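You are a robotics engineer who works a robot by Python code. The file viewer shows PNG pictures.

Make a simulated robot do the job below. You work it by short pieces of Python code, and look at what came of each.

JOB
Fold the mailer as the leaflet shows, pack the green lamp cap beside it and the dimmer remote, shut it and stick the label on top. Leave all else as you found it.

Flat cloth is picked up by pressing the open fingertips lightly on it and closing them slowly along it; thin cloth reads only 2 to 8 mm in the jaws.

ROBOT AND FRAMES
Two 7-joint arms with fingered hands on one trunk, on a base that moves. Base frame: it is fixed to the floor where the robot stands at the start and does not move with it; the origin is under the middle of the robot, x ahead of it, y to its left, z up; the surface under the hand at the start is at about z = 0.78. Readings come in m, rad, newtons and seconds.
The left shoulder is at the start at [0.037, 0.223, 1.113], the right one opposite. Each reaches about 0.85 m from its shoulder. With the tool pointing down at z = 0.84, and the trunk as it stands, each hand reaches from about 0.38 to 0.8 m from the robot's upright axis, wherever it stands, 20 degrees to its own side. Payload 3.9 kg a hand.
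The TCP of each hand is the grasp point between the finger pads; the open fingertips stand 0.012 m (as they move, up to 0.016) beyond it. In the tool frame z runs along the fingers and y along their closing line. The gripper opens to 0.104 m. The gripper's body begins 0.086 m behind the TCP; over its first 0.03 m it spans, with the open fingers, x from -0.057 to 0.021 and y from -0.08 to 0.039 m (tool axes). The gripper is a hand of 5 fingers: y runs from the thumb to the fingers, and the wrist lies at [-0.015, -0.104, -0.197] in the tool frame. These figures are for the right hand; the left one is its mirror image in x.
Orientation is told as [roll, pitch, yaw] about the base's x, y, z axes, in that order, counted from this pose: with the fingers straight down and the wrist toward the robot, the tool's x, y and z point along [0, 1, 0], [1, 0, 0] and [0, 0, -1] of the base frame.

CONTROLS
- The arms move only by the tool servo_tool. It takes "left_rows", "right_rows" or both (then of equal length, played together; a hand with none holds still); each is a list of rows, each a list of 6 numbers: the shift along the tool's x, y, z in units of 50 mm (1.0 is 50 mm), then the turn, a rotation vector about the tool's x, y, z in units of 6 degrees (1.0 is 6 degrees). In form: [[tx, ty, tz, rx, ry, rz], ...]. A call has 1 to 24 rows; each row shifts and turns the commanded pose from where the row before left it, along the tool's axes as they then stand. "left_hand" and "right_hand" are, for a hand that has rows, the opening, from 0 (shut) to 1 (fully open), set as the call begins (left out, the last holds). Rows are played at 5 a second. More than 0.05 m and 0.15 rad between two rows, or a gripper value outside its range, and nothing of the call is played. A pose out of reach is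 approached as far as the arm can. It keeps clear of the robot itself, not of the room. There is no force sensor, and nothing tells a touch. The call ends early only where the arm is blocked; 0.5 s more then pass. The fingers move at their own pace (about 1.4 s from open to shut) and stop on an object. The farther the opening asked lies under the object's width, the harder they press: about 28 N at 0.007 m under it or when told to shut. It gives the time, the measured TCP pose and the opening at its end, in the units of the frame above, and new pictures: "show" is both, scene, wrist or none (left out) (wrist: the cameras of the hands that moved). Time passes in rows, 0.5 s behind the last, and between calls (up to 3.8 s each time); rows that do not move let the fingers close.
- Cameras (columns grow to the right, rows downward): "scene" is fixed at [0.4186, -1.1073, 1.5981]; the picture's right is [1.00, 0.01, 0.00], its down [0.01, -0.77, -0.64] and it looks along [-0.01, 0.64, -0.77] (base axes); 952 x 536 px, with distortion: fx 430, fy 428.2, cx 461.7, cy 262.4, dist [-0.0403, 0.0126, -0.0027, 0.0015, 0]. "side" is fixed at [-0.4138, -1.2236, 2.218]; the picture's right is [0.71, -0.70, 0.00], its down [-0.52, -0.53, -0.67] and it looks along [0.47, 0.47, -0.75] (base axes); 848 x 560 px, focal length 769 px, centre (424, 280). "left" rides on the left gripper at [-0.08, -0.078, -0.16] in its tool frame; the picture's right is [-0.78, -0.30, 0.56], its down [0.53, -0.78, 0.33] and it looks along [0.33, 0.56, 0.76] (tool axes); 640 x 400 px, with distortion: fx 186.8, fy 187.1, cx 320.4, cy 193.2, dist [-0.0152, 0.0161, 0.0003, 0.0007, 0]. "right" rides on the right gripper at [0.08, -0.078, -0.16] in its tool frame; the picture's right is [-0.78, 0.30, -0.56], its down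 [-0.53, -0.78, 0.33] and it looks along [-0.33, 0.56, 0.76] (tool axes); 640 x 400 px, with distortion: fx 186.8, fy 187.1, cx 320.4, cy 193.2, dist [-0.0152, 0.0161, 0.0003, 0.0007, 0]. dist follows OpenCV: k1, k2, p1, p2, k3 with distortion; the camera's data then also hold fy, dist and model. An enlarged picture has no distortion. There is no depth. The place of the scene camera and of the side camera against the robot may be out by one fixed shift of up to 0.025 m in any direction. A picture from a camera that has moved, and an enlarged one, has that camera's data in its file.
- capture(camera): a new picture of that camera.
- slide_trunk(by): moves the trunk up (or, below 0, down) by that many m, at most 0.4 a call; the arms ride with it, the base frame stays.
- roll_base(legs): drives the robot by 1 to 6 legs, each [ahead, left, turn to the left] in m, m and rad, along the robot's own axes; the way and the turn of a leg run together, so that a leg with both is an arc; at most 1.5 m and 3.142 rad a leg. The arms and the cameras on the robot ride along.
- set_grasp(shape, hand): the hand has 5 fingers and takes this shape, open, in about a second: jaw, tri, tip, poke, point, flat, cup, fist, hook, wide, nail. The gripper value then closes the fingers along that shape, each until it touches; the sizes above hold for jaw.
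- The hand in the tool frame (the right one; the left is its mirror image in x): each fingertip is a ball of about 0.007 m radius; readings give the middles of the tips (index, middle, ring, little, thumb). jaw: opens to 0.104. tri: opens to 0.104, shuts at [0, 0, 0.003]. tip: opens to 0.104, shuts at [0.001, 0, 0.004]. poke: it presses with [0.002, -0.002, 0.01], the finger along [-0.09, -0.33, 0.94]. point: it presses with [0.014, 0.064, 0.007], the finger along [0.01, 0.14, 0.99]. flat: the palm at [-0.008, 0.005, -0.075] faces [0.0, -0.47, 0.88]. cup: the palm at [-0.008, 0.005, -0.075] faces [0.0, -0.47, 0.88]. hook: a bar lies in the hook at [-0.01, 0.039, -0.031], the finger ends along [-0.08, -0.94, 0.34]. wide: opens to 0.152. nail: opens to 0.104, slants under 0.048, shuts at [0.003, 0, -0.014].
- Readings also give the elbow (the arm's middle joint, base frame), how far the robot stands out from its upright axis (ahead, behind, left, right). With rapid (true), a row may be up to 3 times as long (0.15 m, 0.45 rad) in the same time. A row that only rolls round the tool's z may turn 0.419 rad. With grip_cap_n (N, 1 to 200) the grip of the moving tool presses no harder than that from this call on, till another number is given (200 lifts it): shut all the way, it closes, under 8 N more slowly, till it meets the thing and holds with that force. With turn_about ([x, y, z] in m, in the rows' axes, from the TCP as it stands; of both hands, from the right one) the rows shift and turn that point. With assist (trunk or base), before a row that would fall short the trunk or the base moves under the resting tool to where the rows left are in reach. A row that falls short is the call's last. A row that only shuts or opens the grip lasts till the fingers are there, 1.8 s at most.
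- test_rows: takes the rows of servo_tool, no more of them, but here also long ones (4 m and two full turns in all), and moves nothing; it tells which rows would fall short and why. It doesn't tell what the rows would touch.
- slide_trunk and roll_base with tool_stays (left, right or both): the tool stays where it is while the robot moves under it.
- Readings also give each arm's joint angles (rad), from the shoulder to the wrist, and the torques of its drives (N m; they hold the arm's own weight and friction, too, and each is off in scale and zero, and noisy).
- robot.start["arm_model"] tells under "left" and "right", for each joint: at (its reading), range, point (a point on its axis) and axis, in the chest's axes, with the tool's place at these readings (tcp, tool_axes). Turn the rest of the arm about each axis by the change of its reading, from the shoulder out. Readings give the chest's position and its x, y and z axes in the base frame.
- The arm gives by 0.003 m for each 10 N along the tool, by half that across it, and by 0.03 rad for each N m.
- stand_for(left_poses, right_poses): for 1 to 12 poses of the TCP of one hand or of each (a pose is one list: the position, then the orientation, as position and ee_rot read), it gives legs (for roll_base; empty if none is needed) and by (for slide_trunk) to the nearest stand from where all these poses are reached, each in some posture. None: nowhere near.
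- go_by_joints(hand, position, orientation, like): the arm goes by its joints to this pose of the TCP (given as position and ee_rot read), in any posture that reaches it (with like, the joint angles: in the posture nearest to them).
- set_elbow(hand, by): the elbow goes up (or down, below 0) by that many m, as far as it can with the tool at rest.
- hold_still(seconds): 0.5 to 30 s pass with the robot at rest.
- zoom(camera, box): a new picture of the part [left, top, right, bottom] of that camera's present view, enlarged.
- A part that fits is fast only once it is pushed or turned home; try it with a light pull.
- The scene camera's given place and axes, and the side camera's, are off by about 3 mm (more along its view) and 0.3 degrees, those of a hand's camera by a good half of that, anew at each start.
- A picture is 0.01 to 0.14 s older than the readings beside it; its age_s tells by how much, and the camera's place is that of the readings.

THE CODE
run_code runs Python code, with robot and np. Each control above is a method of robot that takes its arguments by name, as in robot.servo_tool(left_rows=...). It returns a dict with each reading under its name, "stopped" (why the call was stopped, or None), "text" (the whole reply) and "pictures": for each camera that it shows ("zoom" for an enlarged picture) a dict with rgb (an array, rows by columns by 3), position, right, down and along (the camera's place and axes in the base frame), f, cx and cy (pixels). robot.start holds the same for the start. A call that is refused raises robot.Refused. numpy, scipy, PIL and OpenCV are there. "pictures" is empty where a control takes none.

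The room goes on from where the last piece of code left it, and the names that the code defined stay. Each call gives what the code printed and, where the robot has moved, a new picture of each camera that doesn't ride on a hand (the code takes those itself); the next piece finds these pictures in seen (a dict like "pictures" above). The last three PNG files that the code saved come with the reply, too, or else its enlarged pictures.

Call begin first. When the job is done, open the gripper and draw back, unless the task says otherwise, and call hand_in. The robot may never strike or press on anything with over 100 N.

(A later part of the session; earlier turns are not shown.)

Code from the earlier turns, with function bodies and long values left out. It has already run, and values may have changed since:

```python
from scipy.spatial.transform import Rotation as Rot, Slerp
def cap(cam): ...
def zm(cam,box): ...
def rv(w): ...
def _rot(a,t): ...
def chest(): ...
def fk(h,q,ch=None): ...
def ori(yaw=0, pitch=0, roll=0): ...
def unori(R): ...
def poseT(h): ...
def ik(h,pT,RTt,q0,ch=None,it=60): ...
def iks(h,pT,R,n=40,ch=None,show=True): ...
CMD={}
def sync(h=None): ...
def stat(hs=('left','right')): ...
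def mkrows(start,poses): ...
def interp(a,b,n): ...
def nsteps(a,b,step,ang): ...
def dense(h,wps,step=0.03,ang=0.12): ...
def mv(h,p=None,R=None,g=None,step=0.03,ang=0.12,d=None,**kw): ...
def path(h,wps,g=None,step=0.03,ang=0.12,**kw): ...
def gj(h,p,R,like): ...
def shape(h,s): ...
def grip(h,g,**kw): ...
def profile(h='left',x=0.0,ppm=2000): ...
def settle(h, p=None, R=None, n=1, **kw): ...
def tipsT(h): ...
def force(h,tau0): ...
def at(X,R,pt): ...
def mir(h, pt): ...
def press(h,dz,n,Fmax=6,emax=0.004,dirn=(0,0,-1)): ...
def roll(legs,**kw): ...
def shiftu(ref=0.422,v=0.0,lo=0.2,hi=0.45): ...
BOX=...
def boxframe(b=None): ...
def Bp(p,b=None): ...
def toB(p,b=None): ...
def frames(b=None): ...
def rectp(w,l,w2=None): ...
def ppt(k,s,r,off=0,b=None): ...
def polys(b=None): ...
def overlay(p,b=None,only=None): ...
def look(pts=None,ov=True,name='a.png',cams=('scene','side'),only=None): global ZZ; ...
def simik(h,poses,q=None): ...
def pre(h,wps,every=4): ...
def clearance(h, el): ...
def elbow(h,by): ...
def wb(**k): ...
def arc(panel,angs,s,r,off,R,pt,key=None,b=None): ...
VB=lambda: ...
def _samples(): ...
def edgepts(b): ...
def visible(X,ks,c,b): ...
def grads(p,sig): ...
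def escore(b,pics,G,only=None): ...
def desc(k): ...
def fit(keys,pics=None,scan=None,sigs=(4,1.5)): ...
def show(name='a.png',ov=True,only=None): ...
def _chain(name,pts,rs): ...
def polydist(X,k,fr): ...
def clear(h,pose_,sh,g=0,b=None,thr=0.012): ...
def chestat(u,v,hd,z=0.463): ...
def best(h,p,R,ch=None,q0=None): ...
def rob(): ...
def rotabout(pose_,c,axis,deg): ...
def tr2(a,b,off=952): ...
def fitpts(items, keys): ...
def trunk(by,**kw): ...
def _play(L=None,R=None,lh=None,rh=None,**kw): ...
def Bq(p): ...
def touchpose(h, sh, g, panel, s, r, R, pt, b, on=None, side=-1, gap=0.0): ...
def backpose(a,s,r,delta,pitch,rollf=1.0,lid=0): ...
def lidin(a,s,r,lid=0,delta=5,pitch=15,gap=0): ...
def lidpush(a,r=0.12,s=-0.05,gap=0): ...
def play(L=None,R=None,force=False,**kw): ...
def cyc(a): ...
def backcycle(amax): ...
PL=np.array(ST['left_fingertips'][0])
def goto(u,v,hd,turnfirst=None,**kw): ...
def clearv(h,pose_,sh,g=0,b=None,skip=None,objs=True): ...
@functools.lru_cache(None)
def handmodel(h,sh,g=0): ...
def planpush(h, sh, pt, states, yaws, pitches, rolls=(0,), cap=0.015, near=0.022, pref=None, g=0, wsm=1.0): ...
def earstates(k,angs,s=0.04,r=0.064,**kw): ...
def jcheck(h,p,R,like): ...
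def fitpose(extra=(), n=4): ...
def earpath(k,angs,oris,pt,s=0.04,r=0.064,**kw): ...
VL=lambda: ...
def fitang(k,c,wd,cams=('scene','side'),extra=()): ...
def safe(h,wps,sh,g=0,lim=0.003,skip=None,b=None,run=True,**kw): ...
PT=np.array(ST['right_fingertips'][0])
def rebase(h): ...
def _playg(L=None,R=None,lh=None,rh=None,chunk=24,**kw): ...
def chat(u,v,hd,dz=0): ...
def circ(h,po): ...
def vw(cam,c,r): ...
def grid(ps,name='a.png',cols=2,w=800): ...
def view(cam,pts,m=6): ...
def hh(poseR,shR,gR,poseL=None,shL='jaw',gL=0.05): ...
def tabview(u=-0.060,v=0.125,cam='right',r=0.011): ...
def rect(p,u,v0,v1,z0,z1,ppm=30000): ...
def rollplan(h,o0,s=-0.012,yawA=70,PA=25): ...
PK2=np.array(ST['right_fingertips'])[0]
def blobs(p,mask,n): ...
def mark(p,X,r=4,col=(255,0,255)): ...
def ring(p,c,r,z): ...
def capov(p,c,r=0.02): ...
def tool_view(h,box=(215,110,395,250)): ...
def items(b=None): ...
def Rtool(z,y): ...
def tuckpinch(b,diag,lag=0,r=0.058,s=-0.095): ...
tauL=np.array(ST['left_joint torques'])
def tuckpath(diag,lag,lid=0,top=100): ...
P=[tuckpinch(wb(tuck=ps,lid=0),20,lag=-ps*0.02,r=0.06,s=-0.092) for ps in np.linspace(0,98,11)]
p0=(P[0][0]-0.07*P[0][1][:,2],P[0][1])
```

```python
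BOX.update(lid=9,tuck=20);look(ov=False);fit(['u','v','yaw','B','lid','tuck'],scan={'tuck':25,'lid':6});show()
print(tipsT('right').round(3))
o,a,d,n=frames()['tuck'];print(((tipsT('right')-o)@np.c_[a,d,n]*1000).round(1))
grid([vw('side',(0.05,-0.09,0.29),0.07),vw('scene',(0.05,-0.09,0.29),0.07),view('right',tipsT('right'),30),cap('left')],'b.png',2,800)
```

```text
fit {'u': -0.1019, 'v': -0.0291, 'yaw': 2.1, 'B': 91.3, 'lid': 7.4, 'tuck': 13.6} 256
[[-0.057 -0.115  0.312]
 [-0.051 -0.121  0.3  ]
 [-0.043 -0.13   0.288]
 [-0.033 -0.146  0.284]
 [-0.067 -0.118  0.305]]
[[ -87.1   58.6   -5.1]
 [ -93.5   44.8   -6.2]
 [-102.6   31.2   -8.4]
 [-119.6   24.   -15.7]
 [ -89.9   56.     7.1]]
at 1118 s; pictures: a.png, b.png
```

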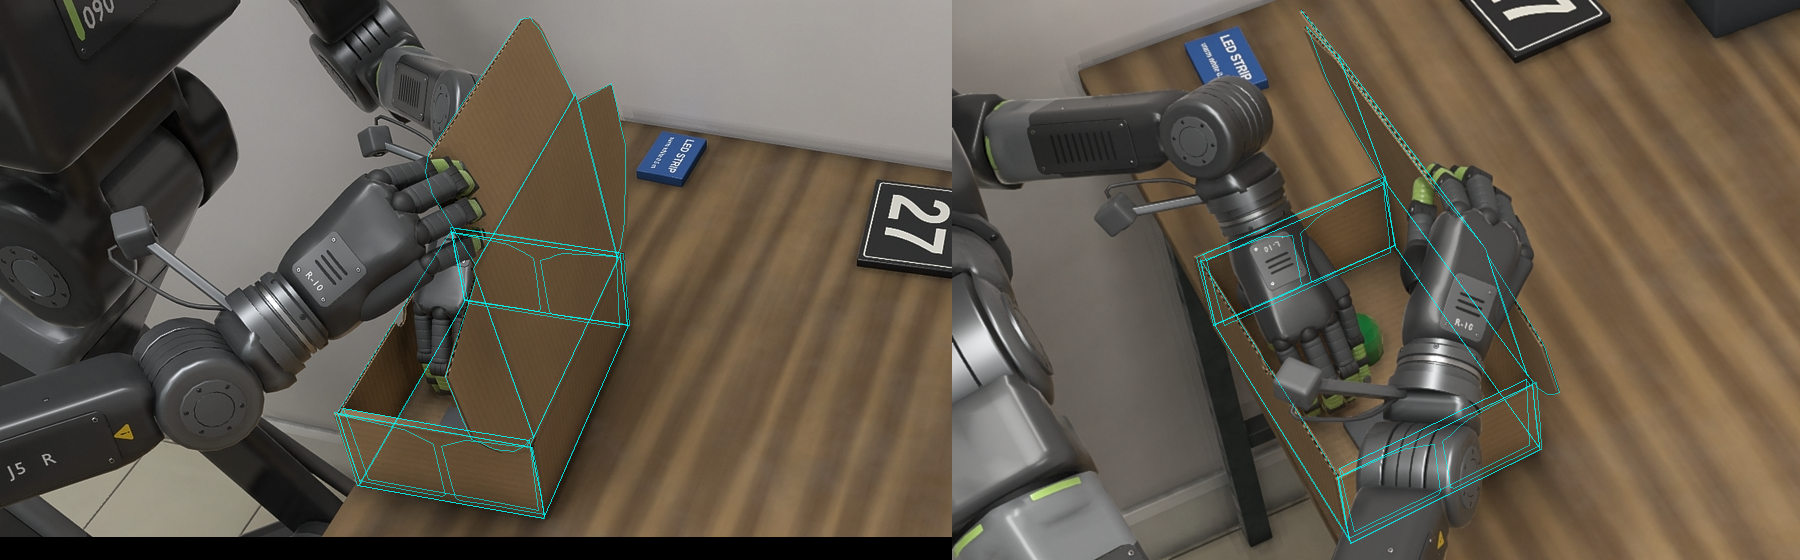

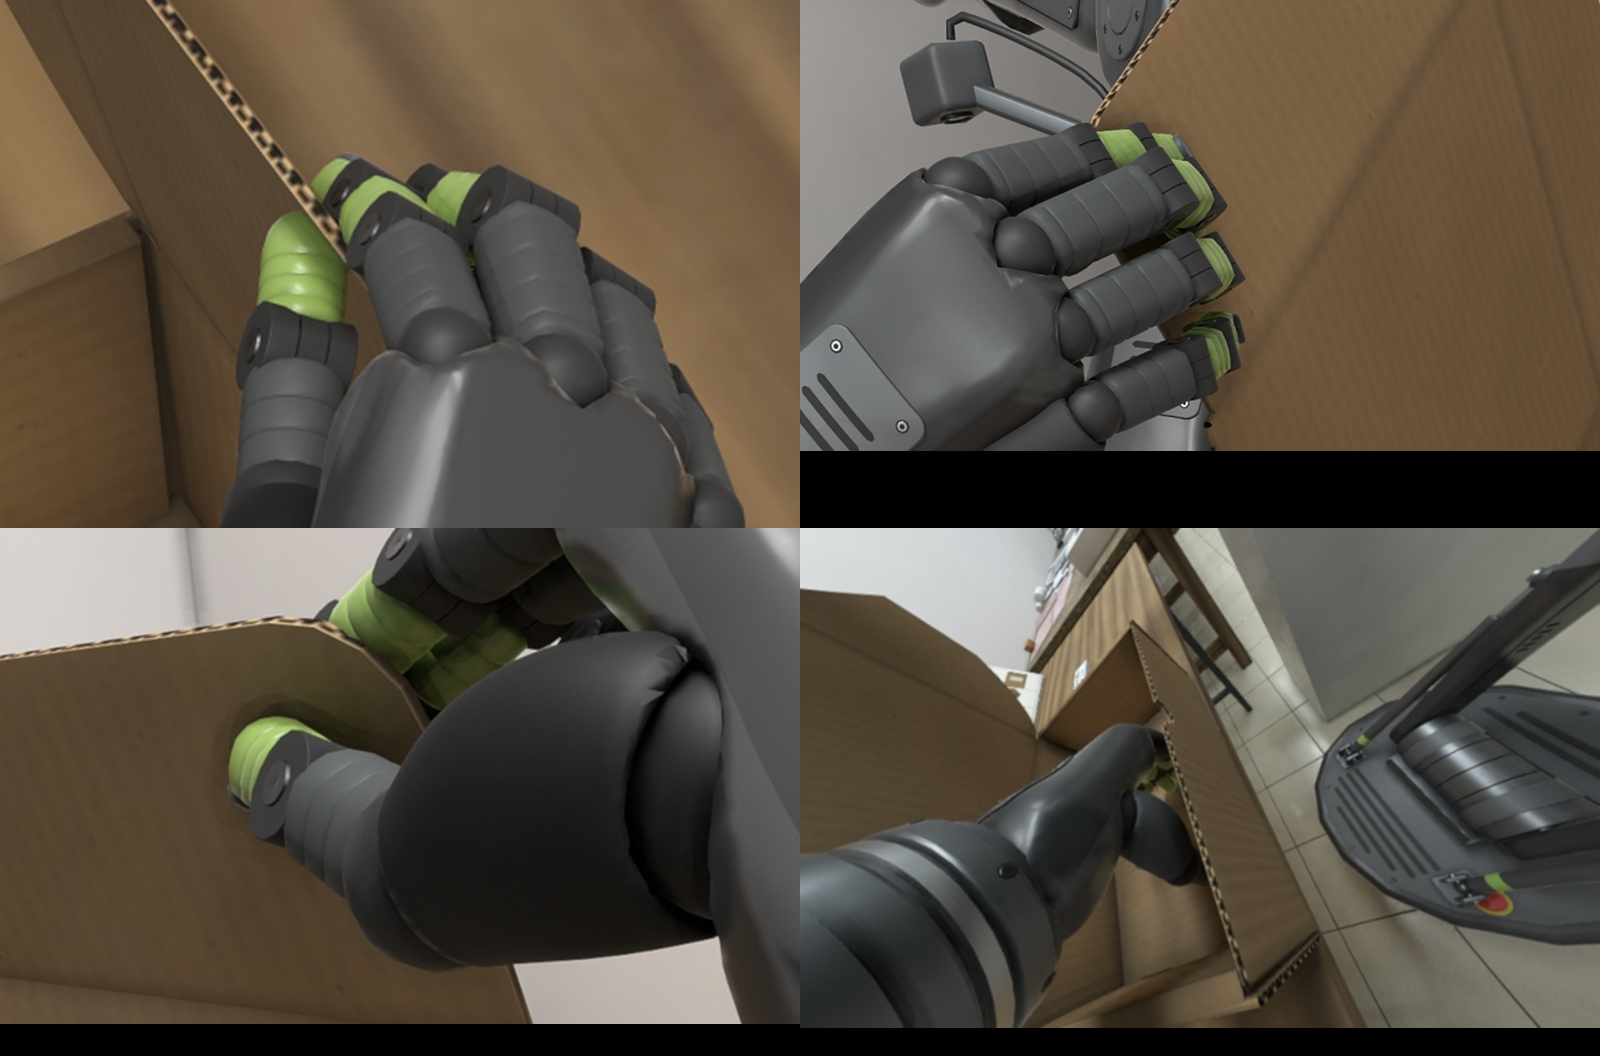

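```python
for i in(6,7):
    path('right',[P[i]],ang=0.06,chunk=4)
    stat(('right',))
BOX.update(lid=2,tuck=55);look(ov=False);fit(['u','v','yaw','B','lid','tuck'],scan={'tuck':35,'lid':10});show()
o,a,d,n=frames()['tuck'];print(((tipsT('right')-o)@np.c_[a,d,n]*1000).round(1))
```

```text
r p[-0.07   -0.1216  0.2984] o[ 0.  60.2 71.4] w0.0003 el[-0.37 -0.53  0.28] q[ 0.22  1.08 -0.76  2.13  0.67  0.55  0.78] err[-3.5 -0.2  9.1] 0.8deg
r p[-0.0735 -0.1201  0.2857] o[-0.6 70.2 72.2] w0.0003 el[-0.37 -0.52  0.27] q[ 0.23  1.03 -0.8   2.04  0.54  0.71  0.73] err[-2.4  1.3  5.6] 0.9deg
fit {'u': -0.1018, 'v': -0.0287, 'yaw': 1.9, 'B': 90.8, 'lid': 3.7, 'tuck': 46.9} 264
[[ -87.6   56.1   -1.9]
 [ -91.3   45.9   -2.7]
 [-103.3   30.9   -3.8]
 [-118.8   22.1   -6.8]
 [ -89.9   54.1    9.4]]
at 1120 s; pictures: scene, side, a.png
```

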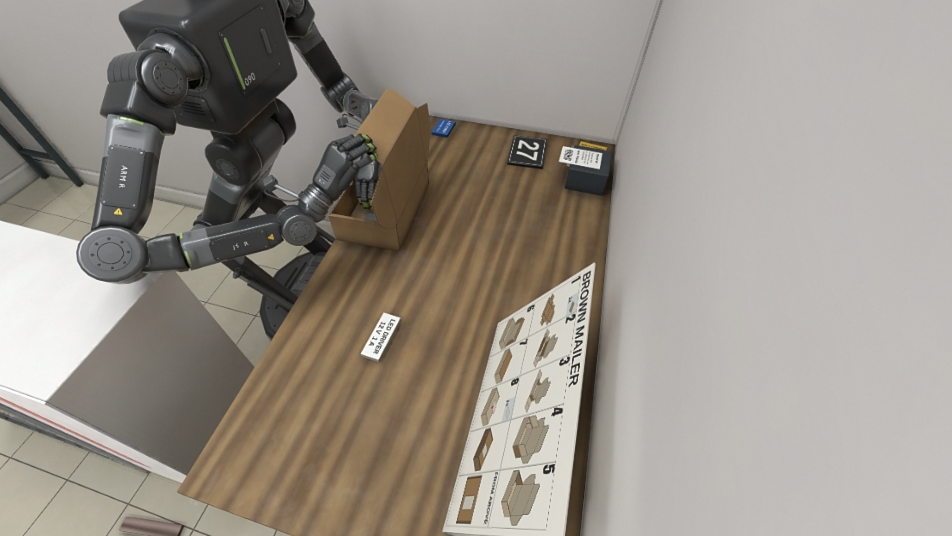

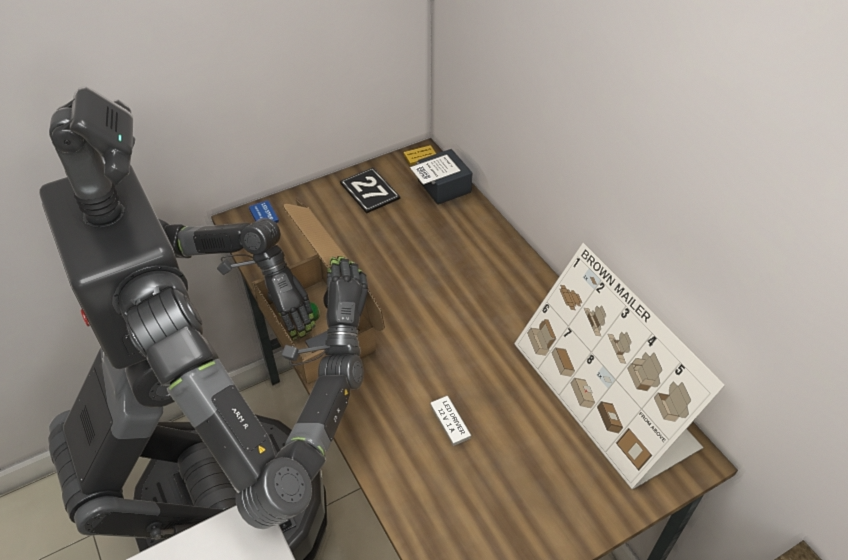

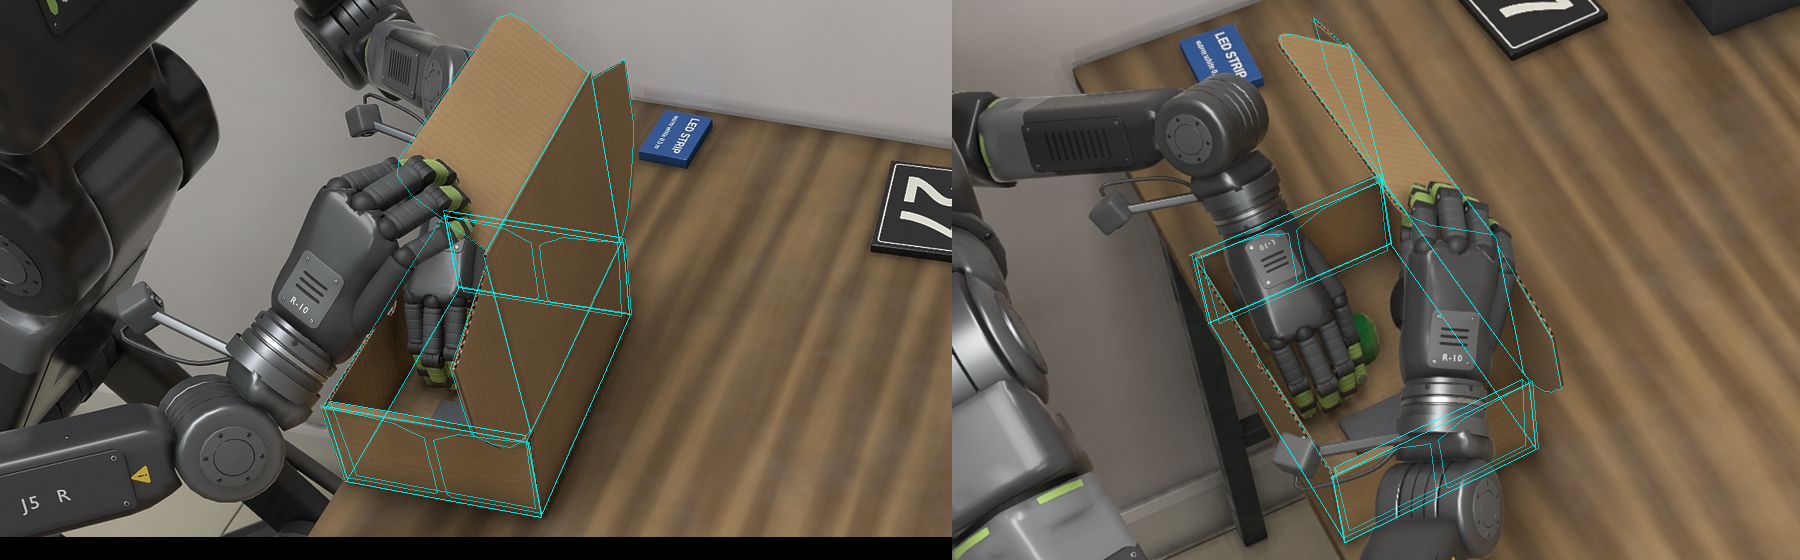

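```python
path('right',P[8:11],ang=0.07,chunk=3)
stat()
BOX.update(lid=2,tuck=85);look(ov=False);fit(['u','v','yaw','B','lid','tuck'],scan={'tuck':20,'lid':10});show()
o,a,d,n=frames()['tuck'];print(((tipsT('right')-o)@np.c_[a,d,n]*1000).round(1))
```

```text
l p[-0.1558  0.006   0.0113] o[-88.6   0.4   2.1] w0.0702 el[-0.37  0.31  0.14] q[ 0.11  0.36 -0.63  2.03  0.8  -1.39 -0.78] err[-0.3 -0.9  4.7] 0.4deg
r p[-0.0766 -0.1208  0.2528] o[-176.8   80.  -111.9] w0.0003 el[-0.32 -0.49  0.26] q[ 0.46  0.92 -1.08  1.73  0.38  1.19  0.41] err[-1.8  0.7  2.9] 0.3deg
fit {'u': -0.1011, 'v': -0.0275, 'yaw': 1.9, 'B': 90.9, 'lid': 1.9, 'tuck': 89.7} 250
[[ -89.4   58.8   -2.6]
 [ -94.7   45.1   -3.1]
 [-104.5   31.4   -3.4]
 [-120.7   22.    -4.9]
 [ -91.7   52.3    9.5]]
at 1125 s; pictures: scene, side, a.png
```

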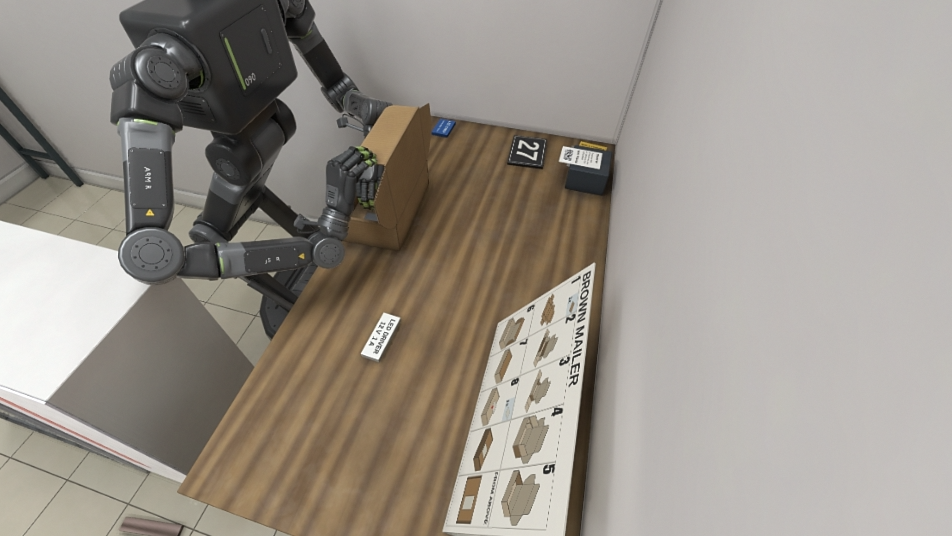

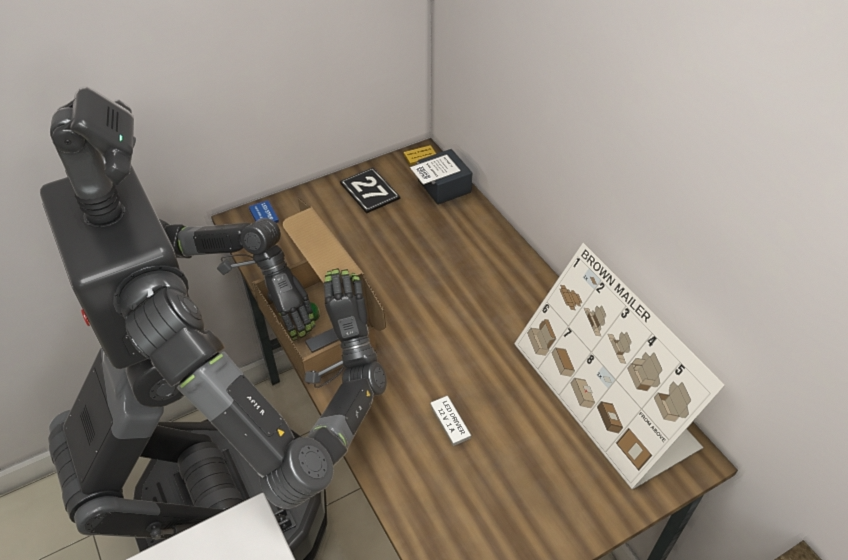

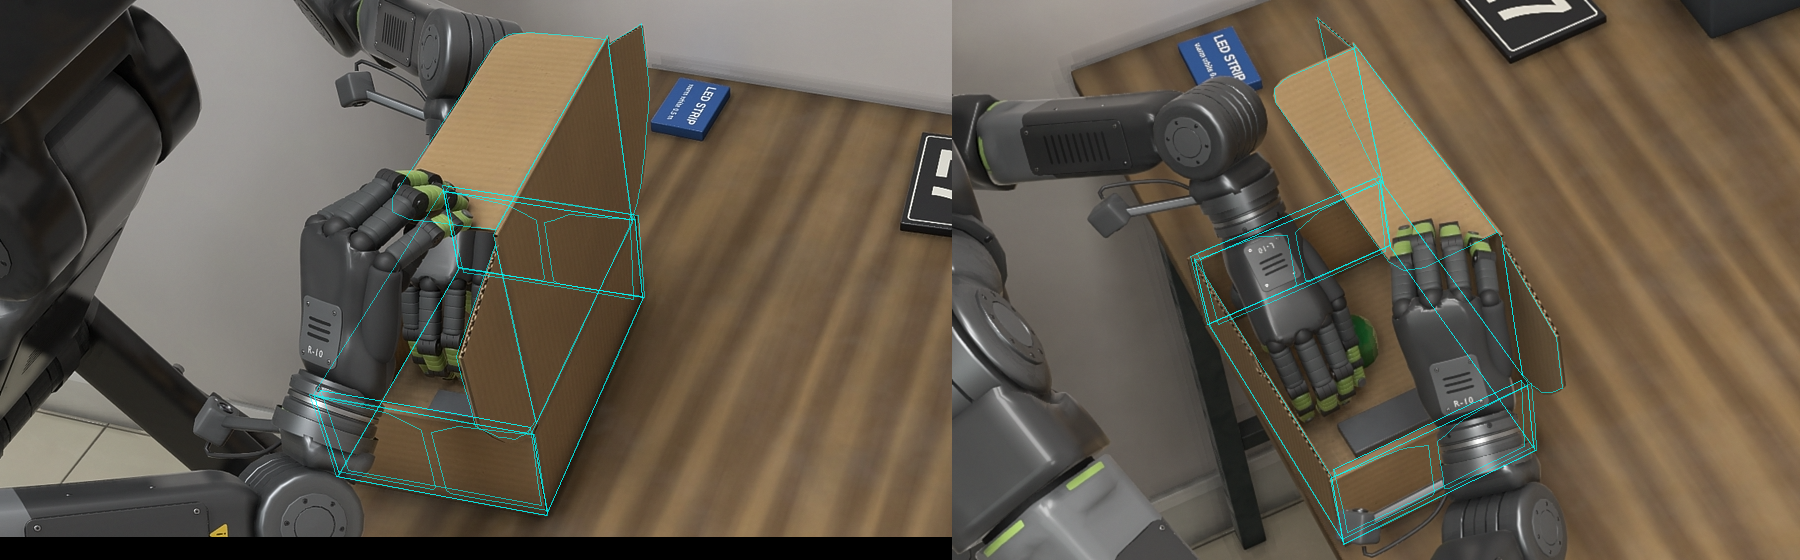

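```python
o,a,d,n=frames()['tuck']
pf=rotabout(CMD['right'],o,a,-12); 
print(pf[0]-CMD['right'][0])
pf=(pf[0],CMD['right'][1])
path('right',[pf],step=0.005)
BOX.update(tuck=101);look(ov=False);fit(['lid','tuck'],scan={'tuck':8})
path('right',[P[9],P[8]],ang=0.08,chunk=3)
stat(('right',))
grip('right',0.45,grip_cap_n=200)
po=CMD['right'];mv('right',d=-0.07*po[1][:,2],step=0.02,chunk=3)
BOX.update(tuck=62,lid=0);look(ov=False);fit(['u','v','yaw','B','lid','tuck'],scan={'tuck':15,'lid':6});show();stat(('right',))
```

```text
[ 0.0028  0.0001 -0.011 ]
fit {'lid': 1.5, 'tuck': 101.9} 252
r p[-0.0758 -0.1211  0.2714] o[ 0.4 80.1 71. ] w0.0003 el[-0.33 -0.52  0.28] q[ 0.44  1.04 -1.09  1.93  0.6   0.93  0.52] err[-1.7  0.4  1.1] 0.3deg
fit {'u': -0.1019, 'v': -0.0286, 'yaw': 2.0, 'B': 91.1, 'lid': 0.0, 'tuck': 66.6} 312
r p[-0.0965 -0.1873  0.2756] o[-0.3 79.9 71.5] w0.0463 el[-0.37 -0.55  0.33] q[ 0.36  1.23 -1.06  1.94  0.61  1.11  0.58] err[-0.4  0.5  1.1] 0.3deg
at 1133 s; pictures: scene, side, a.png
```

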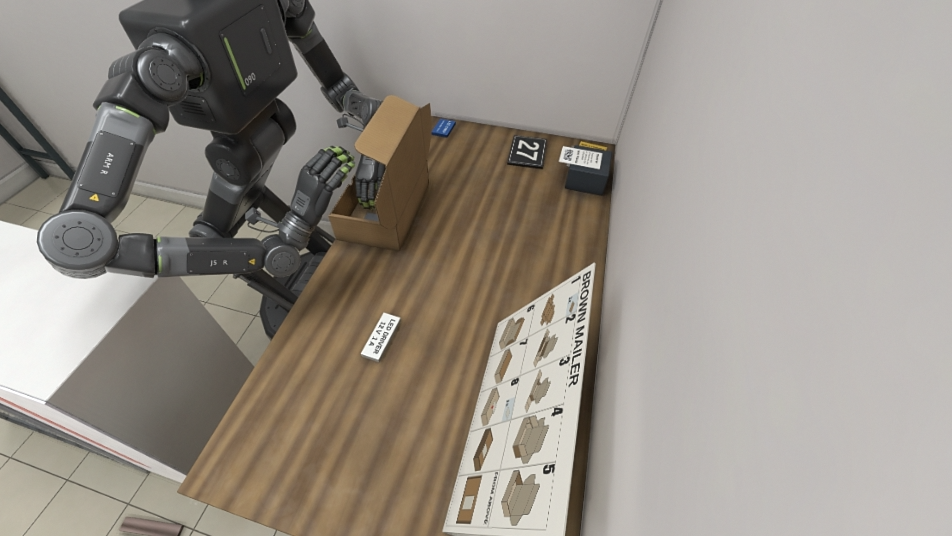

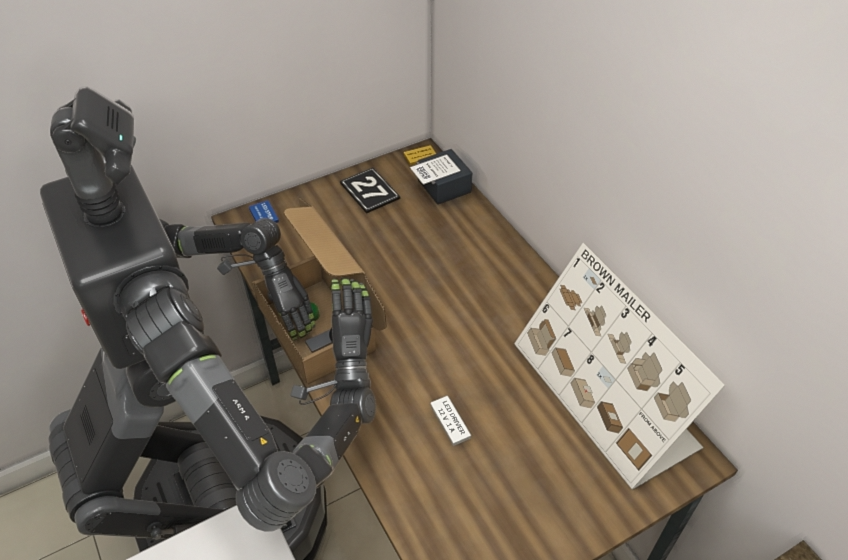

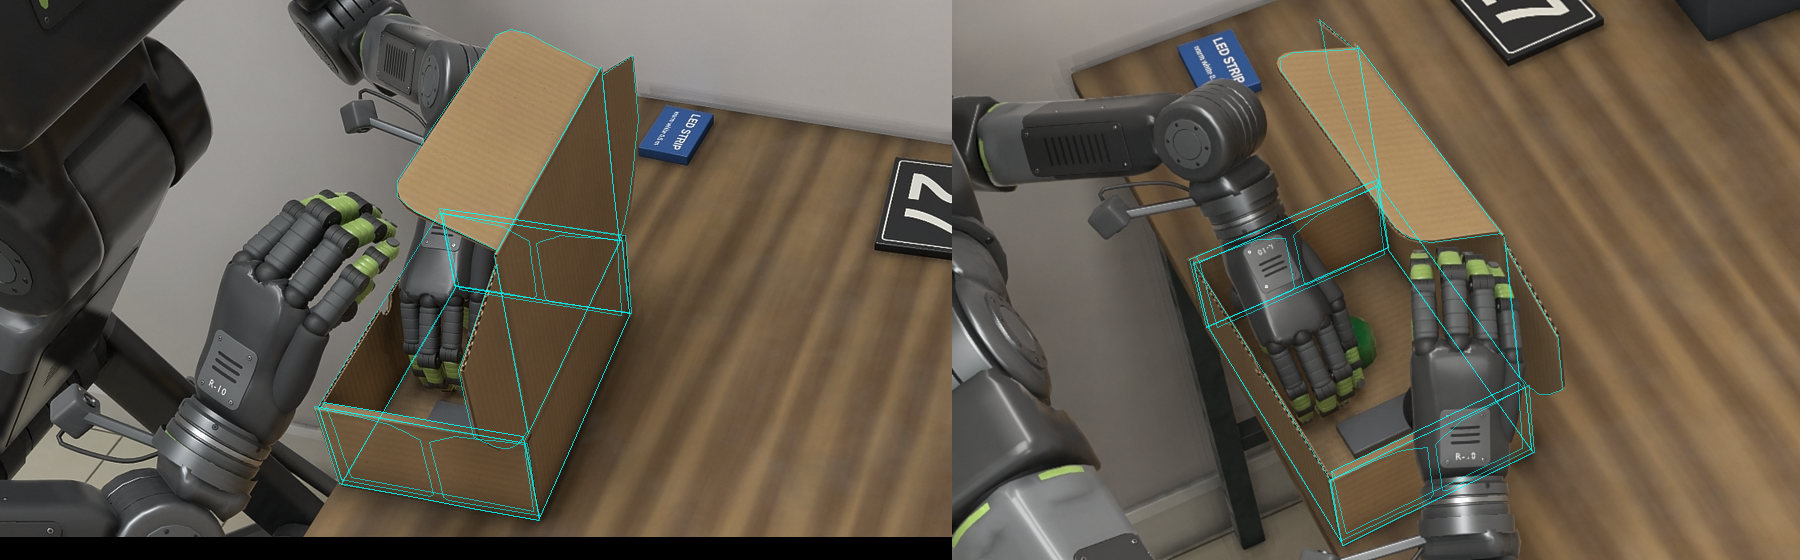

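```python
items();print(PT,PL,PK2)
phis=[0,15,30,45,60,75,88,97];lids=[0,4,9,10,8,4,1,0];rs=[.068,.068,.067,.066,.064,.062,.06,.058]
stR=[]
for f,l,r in zip(phis,lids,rs):
    b=wb(dR=f,lid=l);stR.append((b,'dR',ppt('dR',0.085,r,-0.0075,b)))
for sh,pt in(('point',PT),('poke',PK2)):
    PP,GG=planpush('right',sh,np.array(pt),stR,range(0,121,15),range(-15,91,15),rolls=(-30,0,30,60),cap=0.014)
    globals()['PP'+sh]=PP
    best('right',*PP[0]);best('right',*PP[-1])
```

```text
[ 0.0135  0.0619 -0.0002] [-0.0145  0.0627  0.    ] [0.002  0.0044 0.004 ]
[((105, 0, 30), 11), ((105, 0, 30), 15), ((90, 0, 30), 16), ((90, 0, 30), 17), ((90, 0, 30), 16), ((90, 0, 30), 14), ((90, 15, 30), 16), ((90, 15, 30), 14)]
right [ 1.67  0.44 -2.41  0.79 -0.3   1.68  1.52] el [-0.12 -0.37  0.46] m0.16
right [ 1.23  0.52 -1.13  0.78  1.86 -1.99 -1.31] el [-0.14 -0.39  0.35] m0.02
right [ 0.63  0.56 -0.39  1.39  1.77 -1.91 -0.89] el [-0.24 -0.41  0.22] m0.10
right [ 1.78  0.69 -2.51  1.39 -0.03  1.23  1.5 ] el [-0.16 -0.44  0.48] m0.06
[((60, 15, 60), 14), ((45, 15, 60), 15), ((30, 15, 60), 16), ((15, 15, 60), 15), ((15, 15, 60), 17), ((15, 15, 60), 16), ((15, 15, 60), 15), ((15, 15, 60), 14)]
right [ 0.72  0.44 -0.21  0.93  1.81 -1.95 -0.57] el [-0.21 -0.38  0.23] m0.06
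right [ 1.56  0.6  -2.54  0.93  0.4   1.57  1.84] el [-0.14 -0.41  0.42] m0.03
right [-0.04  0.08  0.35  2.03  1.37 -1.49 -0.06] el [-0.42 -0.27  0.12] m0.48
right [ 0.08 -0.17  0.55  2.03  1.2  -1.77 -0.14] el [-0.38 -0.2   0.12] m0.23
at 1133 s; pictures: none, as the robot has not moved
```

```python
MT=np.array([-0.011,0.059,0.004])
def Rside(psi,tilt):
    # right hand: tool z along +v turned by psi about the vertical, tipped down by tilt
    return Rot.from_euler('z',psi,degrees=True).as_matrix()@ori(0,0,90-tilt)
def dustplan(h,psis,tilt,s=0.088,g=1.0):
    k='dR' if h=='right' else 'dL';out=[]
    for f,l,r,ps in zip(phis,lids,rs,psis):
        b=wb(**{k:f},lid=l);sg=1 if h=='right' else -1
        R=Rot.from_euler('z',sg*ps+BOX['yaw'],degrees=True).as_matrix()@ori(0,0,sg*(90-tilt))
        po=touchpose(h,'jaw',g,k,s,r,R,MT*[sg,1,1],b)
        out.append(po);print(f,po[0].round(3),clear(h,po,'jaw',g,b,thr=0.015),'|',clear(h,po,'jaw',g,dict(b,lid=0),thr=0.005))
    return out
for tilt in(10,30):
    PD=dustplan('right',[15,10,5,0,-5,-10,-15,-15],tilt)
    p0=(PD[0][0]+[0.012,-0.05,0],PD[0][1])
    pre('right',[((-0.1,-0.29,0.23),CMD['right'][1]),p0]+PD,every=5)
    print([hh(p,'jaw',1,gL=0.7) for p in PD[-2:]])
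```

```text
0 [-0.054 -0.234  0.19 ] dR/index:0 | dR/index:0
15 [-0.083 -0.231  0.189] dR/index:0 | dR/index:-7
30 [-0.11  -0.22   0.184] dR/ring_tip:0 | dR/middle_tip:-4
45 [-0.127 -0.206  0.18 ] dR/index_tip:-0 | dR/middle_tip:-5
60 [-0.135 -0.189  0.181] dR/index_tip:0 | dR/index_tip:-7
75 [-0.135 -0.17   0.184] dR/index_tip:-0 | dR/index_tip:-2
88 [-0.133 -0.151  0.187] dR/index_tip:-0 | dR/index_tip:-0
97 [-0.131 -0.142  0.189] dR/index_tip:-0 | dR/index_tip:-0
0 [ 0.35  1.26 -1.07  1.86  0.59  1.21  0.62] e0.000 el [-0.37 -0.55  0.34] wr [-0.16 -0.41  0.17]
5 [ 0.35  1.31 -1.12  1.63  0.57  1.35  0.93] e0.000 el [-0.38 -0.55  0.35] wr [-0.17 -0.49  0.15]
10 [ 0.5   1.35 -1.19  1.64  0.44  1.07  1.53] e0.000 el [-0.37 -0.56  0.37] wr [-0.14 -0.5   0.18]
15 [ 0.74  1.3  -1.31  1.54  0.09  0.96  2.32] e0.000 el [-0.35 -0.55  0.37] wr [-0.1  -0.5   0.21]
20 [ 0.51  1.44 -1.28  1.97  0.4   0.6   1.99] e0.000 el [-0.39 -0.56  0.39] wr [-0.19 -0.43  0.2 ]
25 [ 0.18  1.32 -1.16  2.34  1.72  0.53  0.51] e0.000 el [-0.4  -0.55  0.35] wr [-0.28 -0.31  0.21]
[(131, 'thumb_tip', 'middle'), (124, 'thumb_tip', 'palm')]
0 [-0.052 -0.23   0.19 ] dR/index:0 | dR/index:0
15 [-0.081 -0.228  0.189] dR/index:0 | dR/index:-7
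30 [-0.108 -0.218  0.184] dR/index_tip:-0 | dR/middle_tip:-7
45 [-0.124 -0.205  0.181] dR/index_tip:-0 | dR/middle_tip:-6
60 [-0.132 -0.189  0.181] dR/index_tip:-0 | dR/index_tip:-7
75 [-0.133 -0.171  0.184] dR/index_tip:-0 | dR/index_tip:-2
88 [-0.132 -0.153  0.187] dR/index_tip:-0 | dR/index_tip:-0
97 [-0.131 -0.144  0.188] dR/index_tip:-0 | dR/index_tip:-0
0 [ 0.35  1.26 -1.07  1.86  0.59  1.21  0.62] e0.000 el [-0.37 -0.55  0.34] wr [-0.16 -0.41  0.17]
5 [ 0.34  1.35 -1.12  1.67  0.58  1.29  0.89] e0.000 el [-0.38 -0.56  0.36] wr [-0.17 -0.49  0.16]
10 [ 0.51  1.45 -1.15  1.77  0.38  0.84  1.52] e0.000 el [-0.39 -0.56  0.4 ] wr [-0.15 -0.49  0.22]
15 [ 0.86  1.38 -1.28  1.71 -0.38  0.73  2.67] e0.000 el [-0.36 -0.56  0.39] wr [-0.09 -0.48  0.28]
20 [ 0.49  1.56 -1.21  2.27  0.73  0.13  1.53] e0.000 el [-0.4  -0.57  0.43] wr [-0.22 -0.39  0.27]
23 [ 0.44  1.42 -1.27  2.49  2.59  0.54 -0.37] e0.012 el [-0.39 -0.56  0.38] wr [-0.27 -0.31  0.27]
24 [ 0.45  1.38 -1.28  2.49  2.64  0.58 -0.43] e0.017 el [-0.38 -0.56  0.37] wr [-0.27 -0.3   0.27]
[(132, 'thumb_tip', 'middle'), (125, 'thumb_tip', 'palm')]
at 1133 s; pictures: none, as the robot has not moved
```

```python
PD=dustplan('right',[15,15,15,15,15,15,15,15],10)
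p0=(PD[0][0]+[0.012,-0.0,0],PD[0][1]);p00=(p0[0]+[0,-0.055,0],p0[1])
wp=[((-0.11,-0.26,0.24),ori(0,45,78)),p00,p0]
pre('right',wp+PD,every=5)
safe('right',wp[:1],'jaw',0.45,chunk=4);grip('right',1.0)
safe('right',wp[1:],'jaw',1.0,chunk=4)
path('right',PD[:5],step=0.012)
stat()
BOX.update(dR=60,lid=8);look(ov=False);fit(['u','v','yaw','lid','dR'],scan={'lid':10,'dR':20});show()
```

```text
0 [-0.054 -0.234  0.19 ] dR/index:0 | dR/index:0
15 [-0.083 -0.235  0.189] dR/index:-0 | dR/index:-7
30 [-0.108 -0.23   0.184] dR/middle_tip:-0 | dR/index:-4
45 [-0.124 -0.221  0.18 ] dR/index_tip:0 | dR/middle_tip:-6
60 [-0.131 -0.209  0.181] dR/index_tip:-0 | dR/index_tip:-7
75 [-0.133 -0.195  0.184] dR/index_tip:0 | dR/index_tip:-2
88 [-0.131 -0.181  0.187] dR/index_tip:0 | dR/index_tip:-0
97 [-0.129 -0.172  0.189] dR/index_tip:0 | dR/index_tip:0
0 [ 0.35  1.28 -1.08  1.92  0.64  1.12  0.66] e0.000 el [-0.37 -0.55  0.34] wr [-0.17 -0.39  0.18]
5 [ 0.33  1.45 -1.16  1.89  0.7   1.1   1.13] e0.000 el [-0.4  -0.56  0.39] wr [-0.2  -0.46  0.18]
10 [ 0.55  1.38 -1.19  1.69  0.29  0.92  1.97] e0.000 el [-0.37 -0.56  0.38] wr [-0.14 -0.49  0.2 ]
15 [ 0.74  1.24 -1.27  1.63 -0.03  0.82  2.5 ] e0.000 el [-0.33 -0.54  0.36] wr [-0.08 -0.45  0.21]
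20 [ 0.54  1.4  -1.28  1.92  0.14  0.7   2.21] e0.000 el [-0.38 -0.56  0.38] wr [-0.17 -0.43  0.2 ]
23 [ 0.56  1.35 -1.27  2.    0.12  0.57  2.23] e0.000 el [-0.37 -0.56  0.37] wr [-0.17 -0.39  0.21]
l p[-0.1563  0.0055  0.0114] o[-88.7   0.4   1.9] w0.0710 el[-0.37  0.31  0.14] q[ 0.11  0.36 -0.63  2.03  0.81 -1.39 -0.78] err[-0.8 -1.3  4.8] 0.4deg
r p[-0.1318 -0.2096  0.181 ] o[16.6 -0.3 79.8] w0.0955 el[-0.37 -0.56  0.38] q[ 0.51  1.4  -1.24  1.94  0.13  0.68  2.22] err[-0.5 -0.5  0.5] 0.5deg
fit {'u': -0.1037, 'v': -0.0282, 'yaw': 1.2, 'lid': 10.4, 'dR': 59.6} 297
at 1147 s; pictures: scene, side, a.png
```

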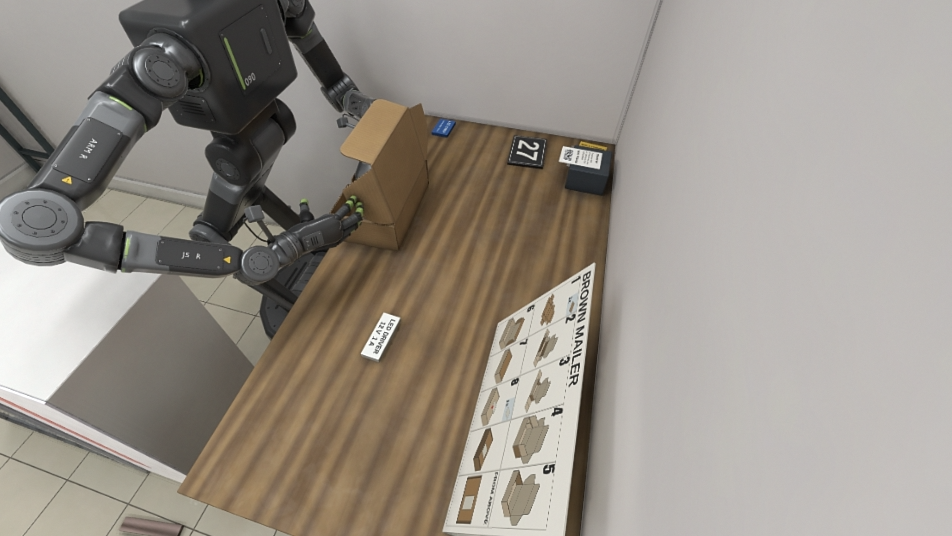

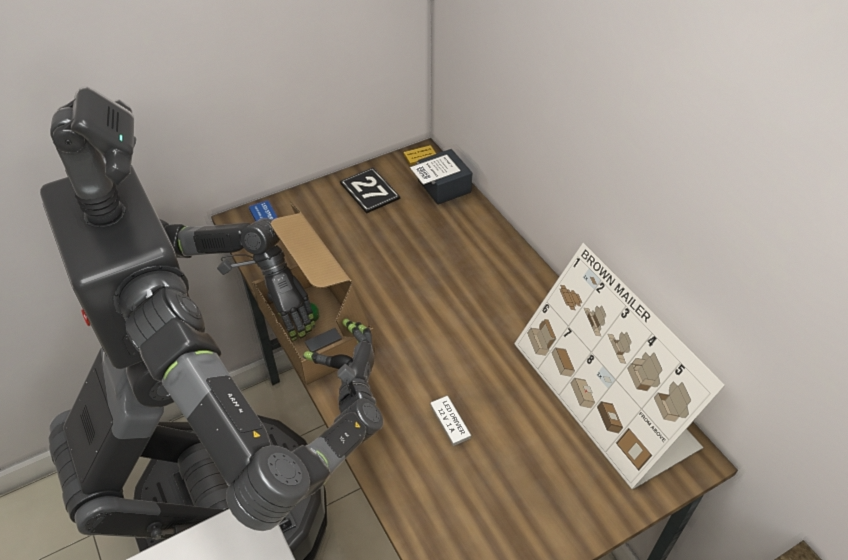

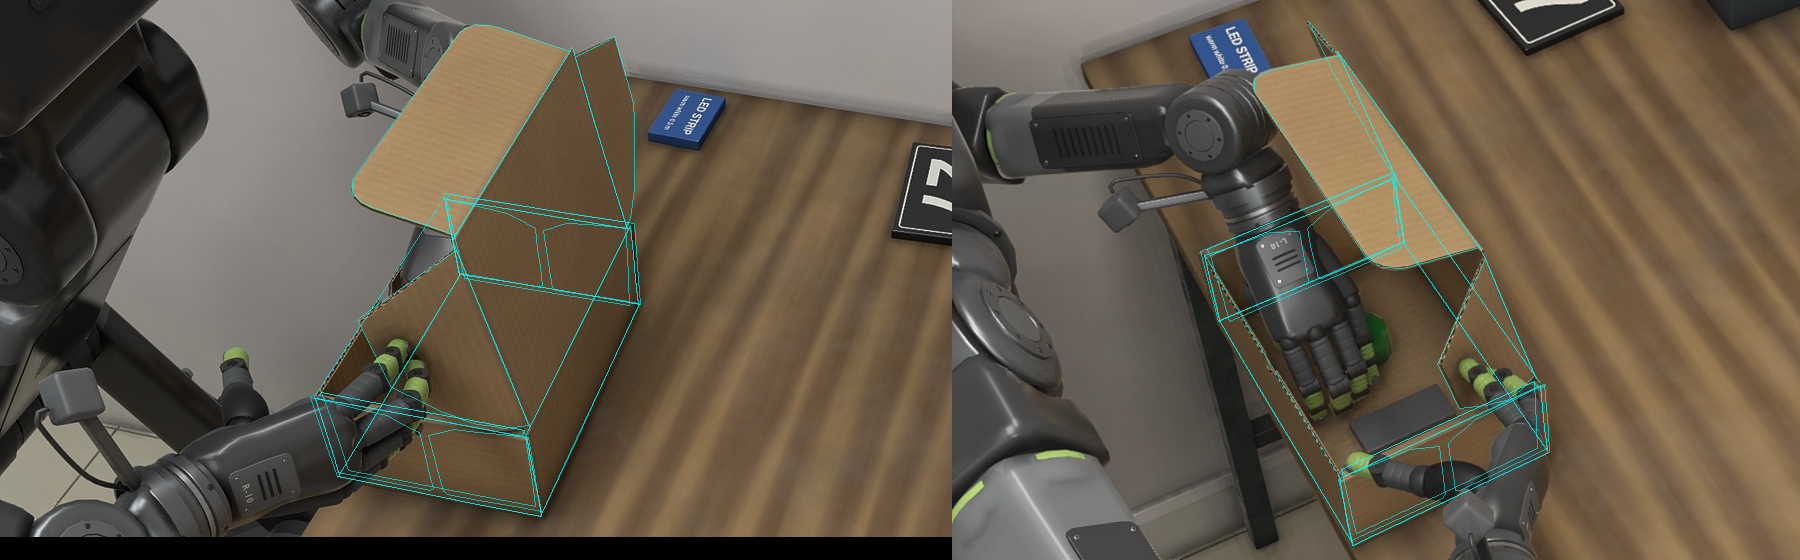

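```python
path('right',PD[5:]+[(PD[-1][0]+[0.001,0.004,0],PD[-1][1])],step=0.01)
BOX.update(dR=98,lid=5);look(ov=False);fit(['u','v','yaw','lid','dR'],scan={'lid':10,'dR':20});show('b.png')
mv('right',d=(0,-0.065,0),step=0.013,chunk=4)
BOX.update(dR=62,lid=3);look(ov=False);fit(['u','v','yaw','lid','dR','tuck'],scan={'lid':10,'dR':20});show();stat()
```

```text
fit {'u': -0.1035, 'v': -0.0284, 'yaw': 1.3, 'lid': 0.0, 'dR': 103.6} 293
fit {'u': -0.1034, 'v': -0.0289, 'yaw': 1.3, 'lid': -0.8, 'dR': 71.3, 'tuck': 66.2} 307
l p[-0.157   0.0048  0.0114] o[-88.8   0.3   2.1] w0.0713 el[-0.37  0.31  0.14] q[ 0.11  0.36 -0.63  2.03  0.81 -1.38 -0.78] err[-1.5 -2.   4.8] 0.4deg
r p[-0.1285 -0.2316  0.1882] o[16.6  0.  79.9] w0.0960 el[-0.38 -0.56  0.4 ] q[ 0.51  1.44 -1.23  1.9   0.13  0.75  2.24] err[-0.4  1.2 -0.3] 0.3deg
at 1155 s; pictures: scene, side, b.png, a.png
```

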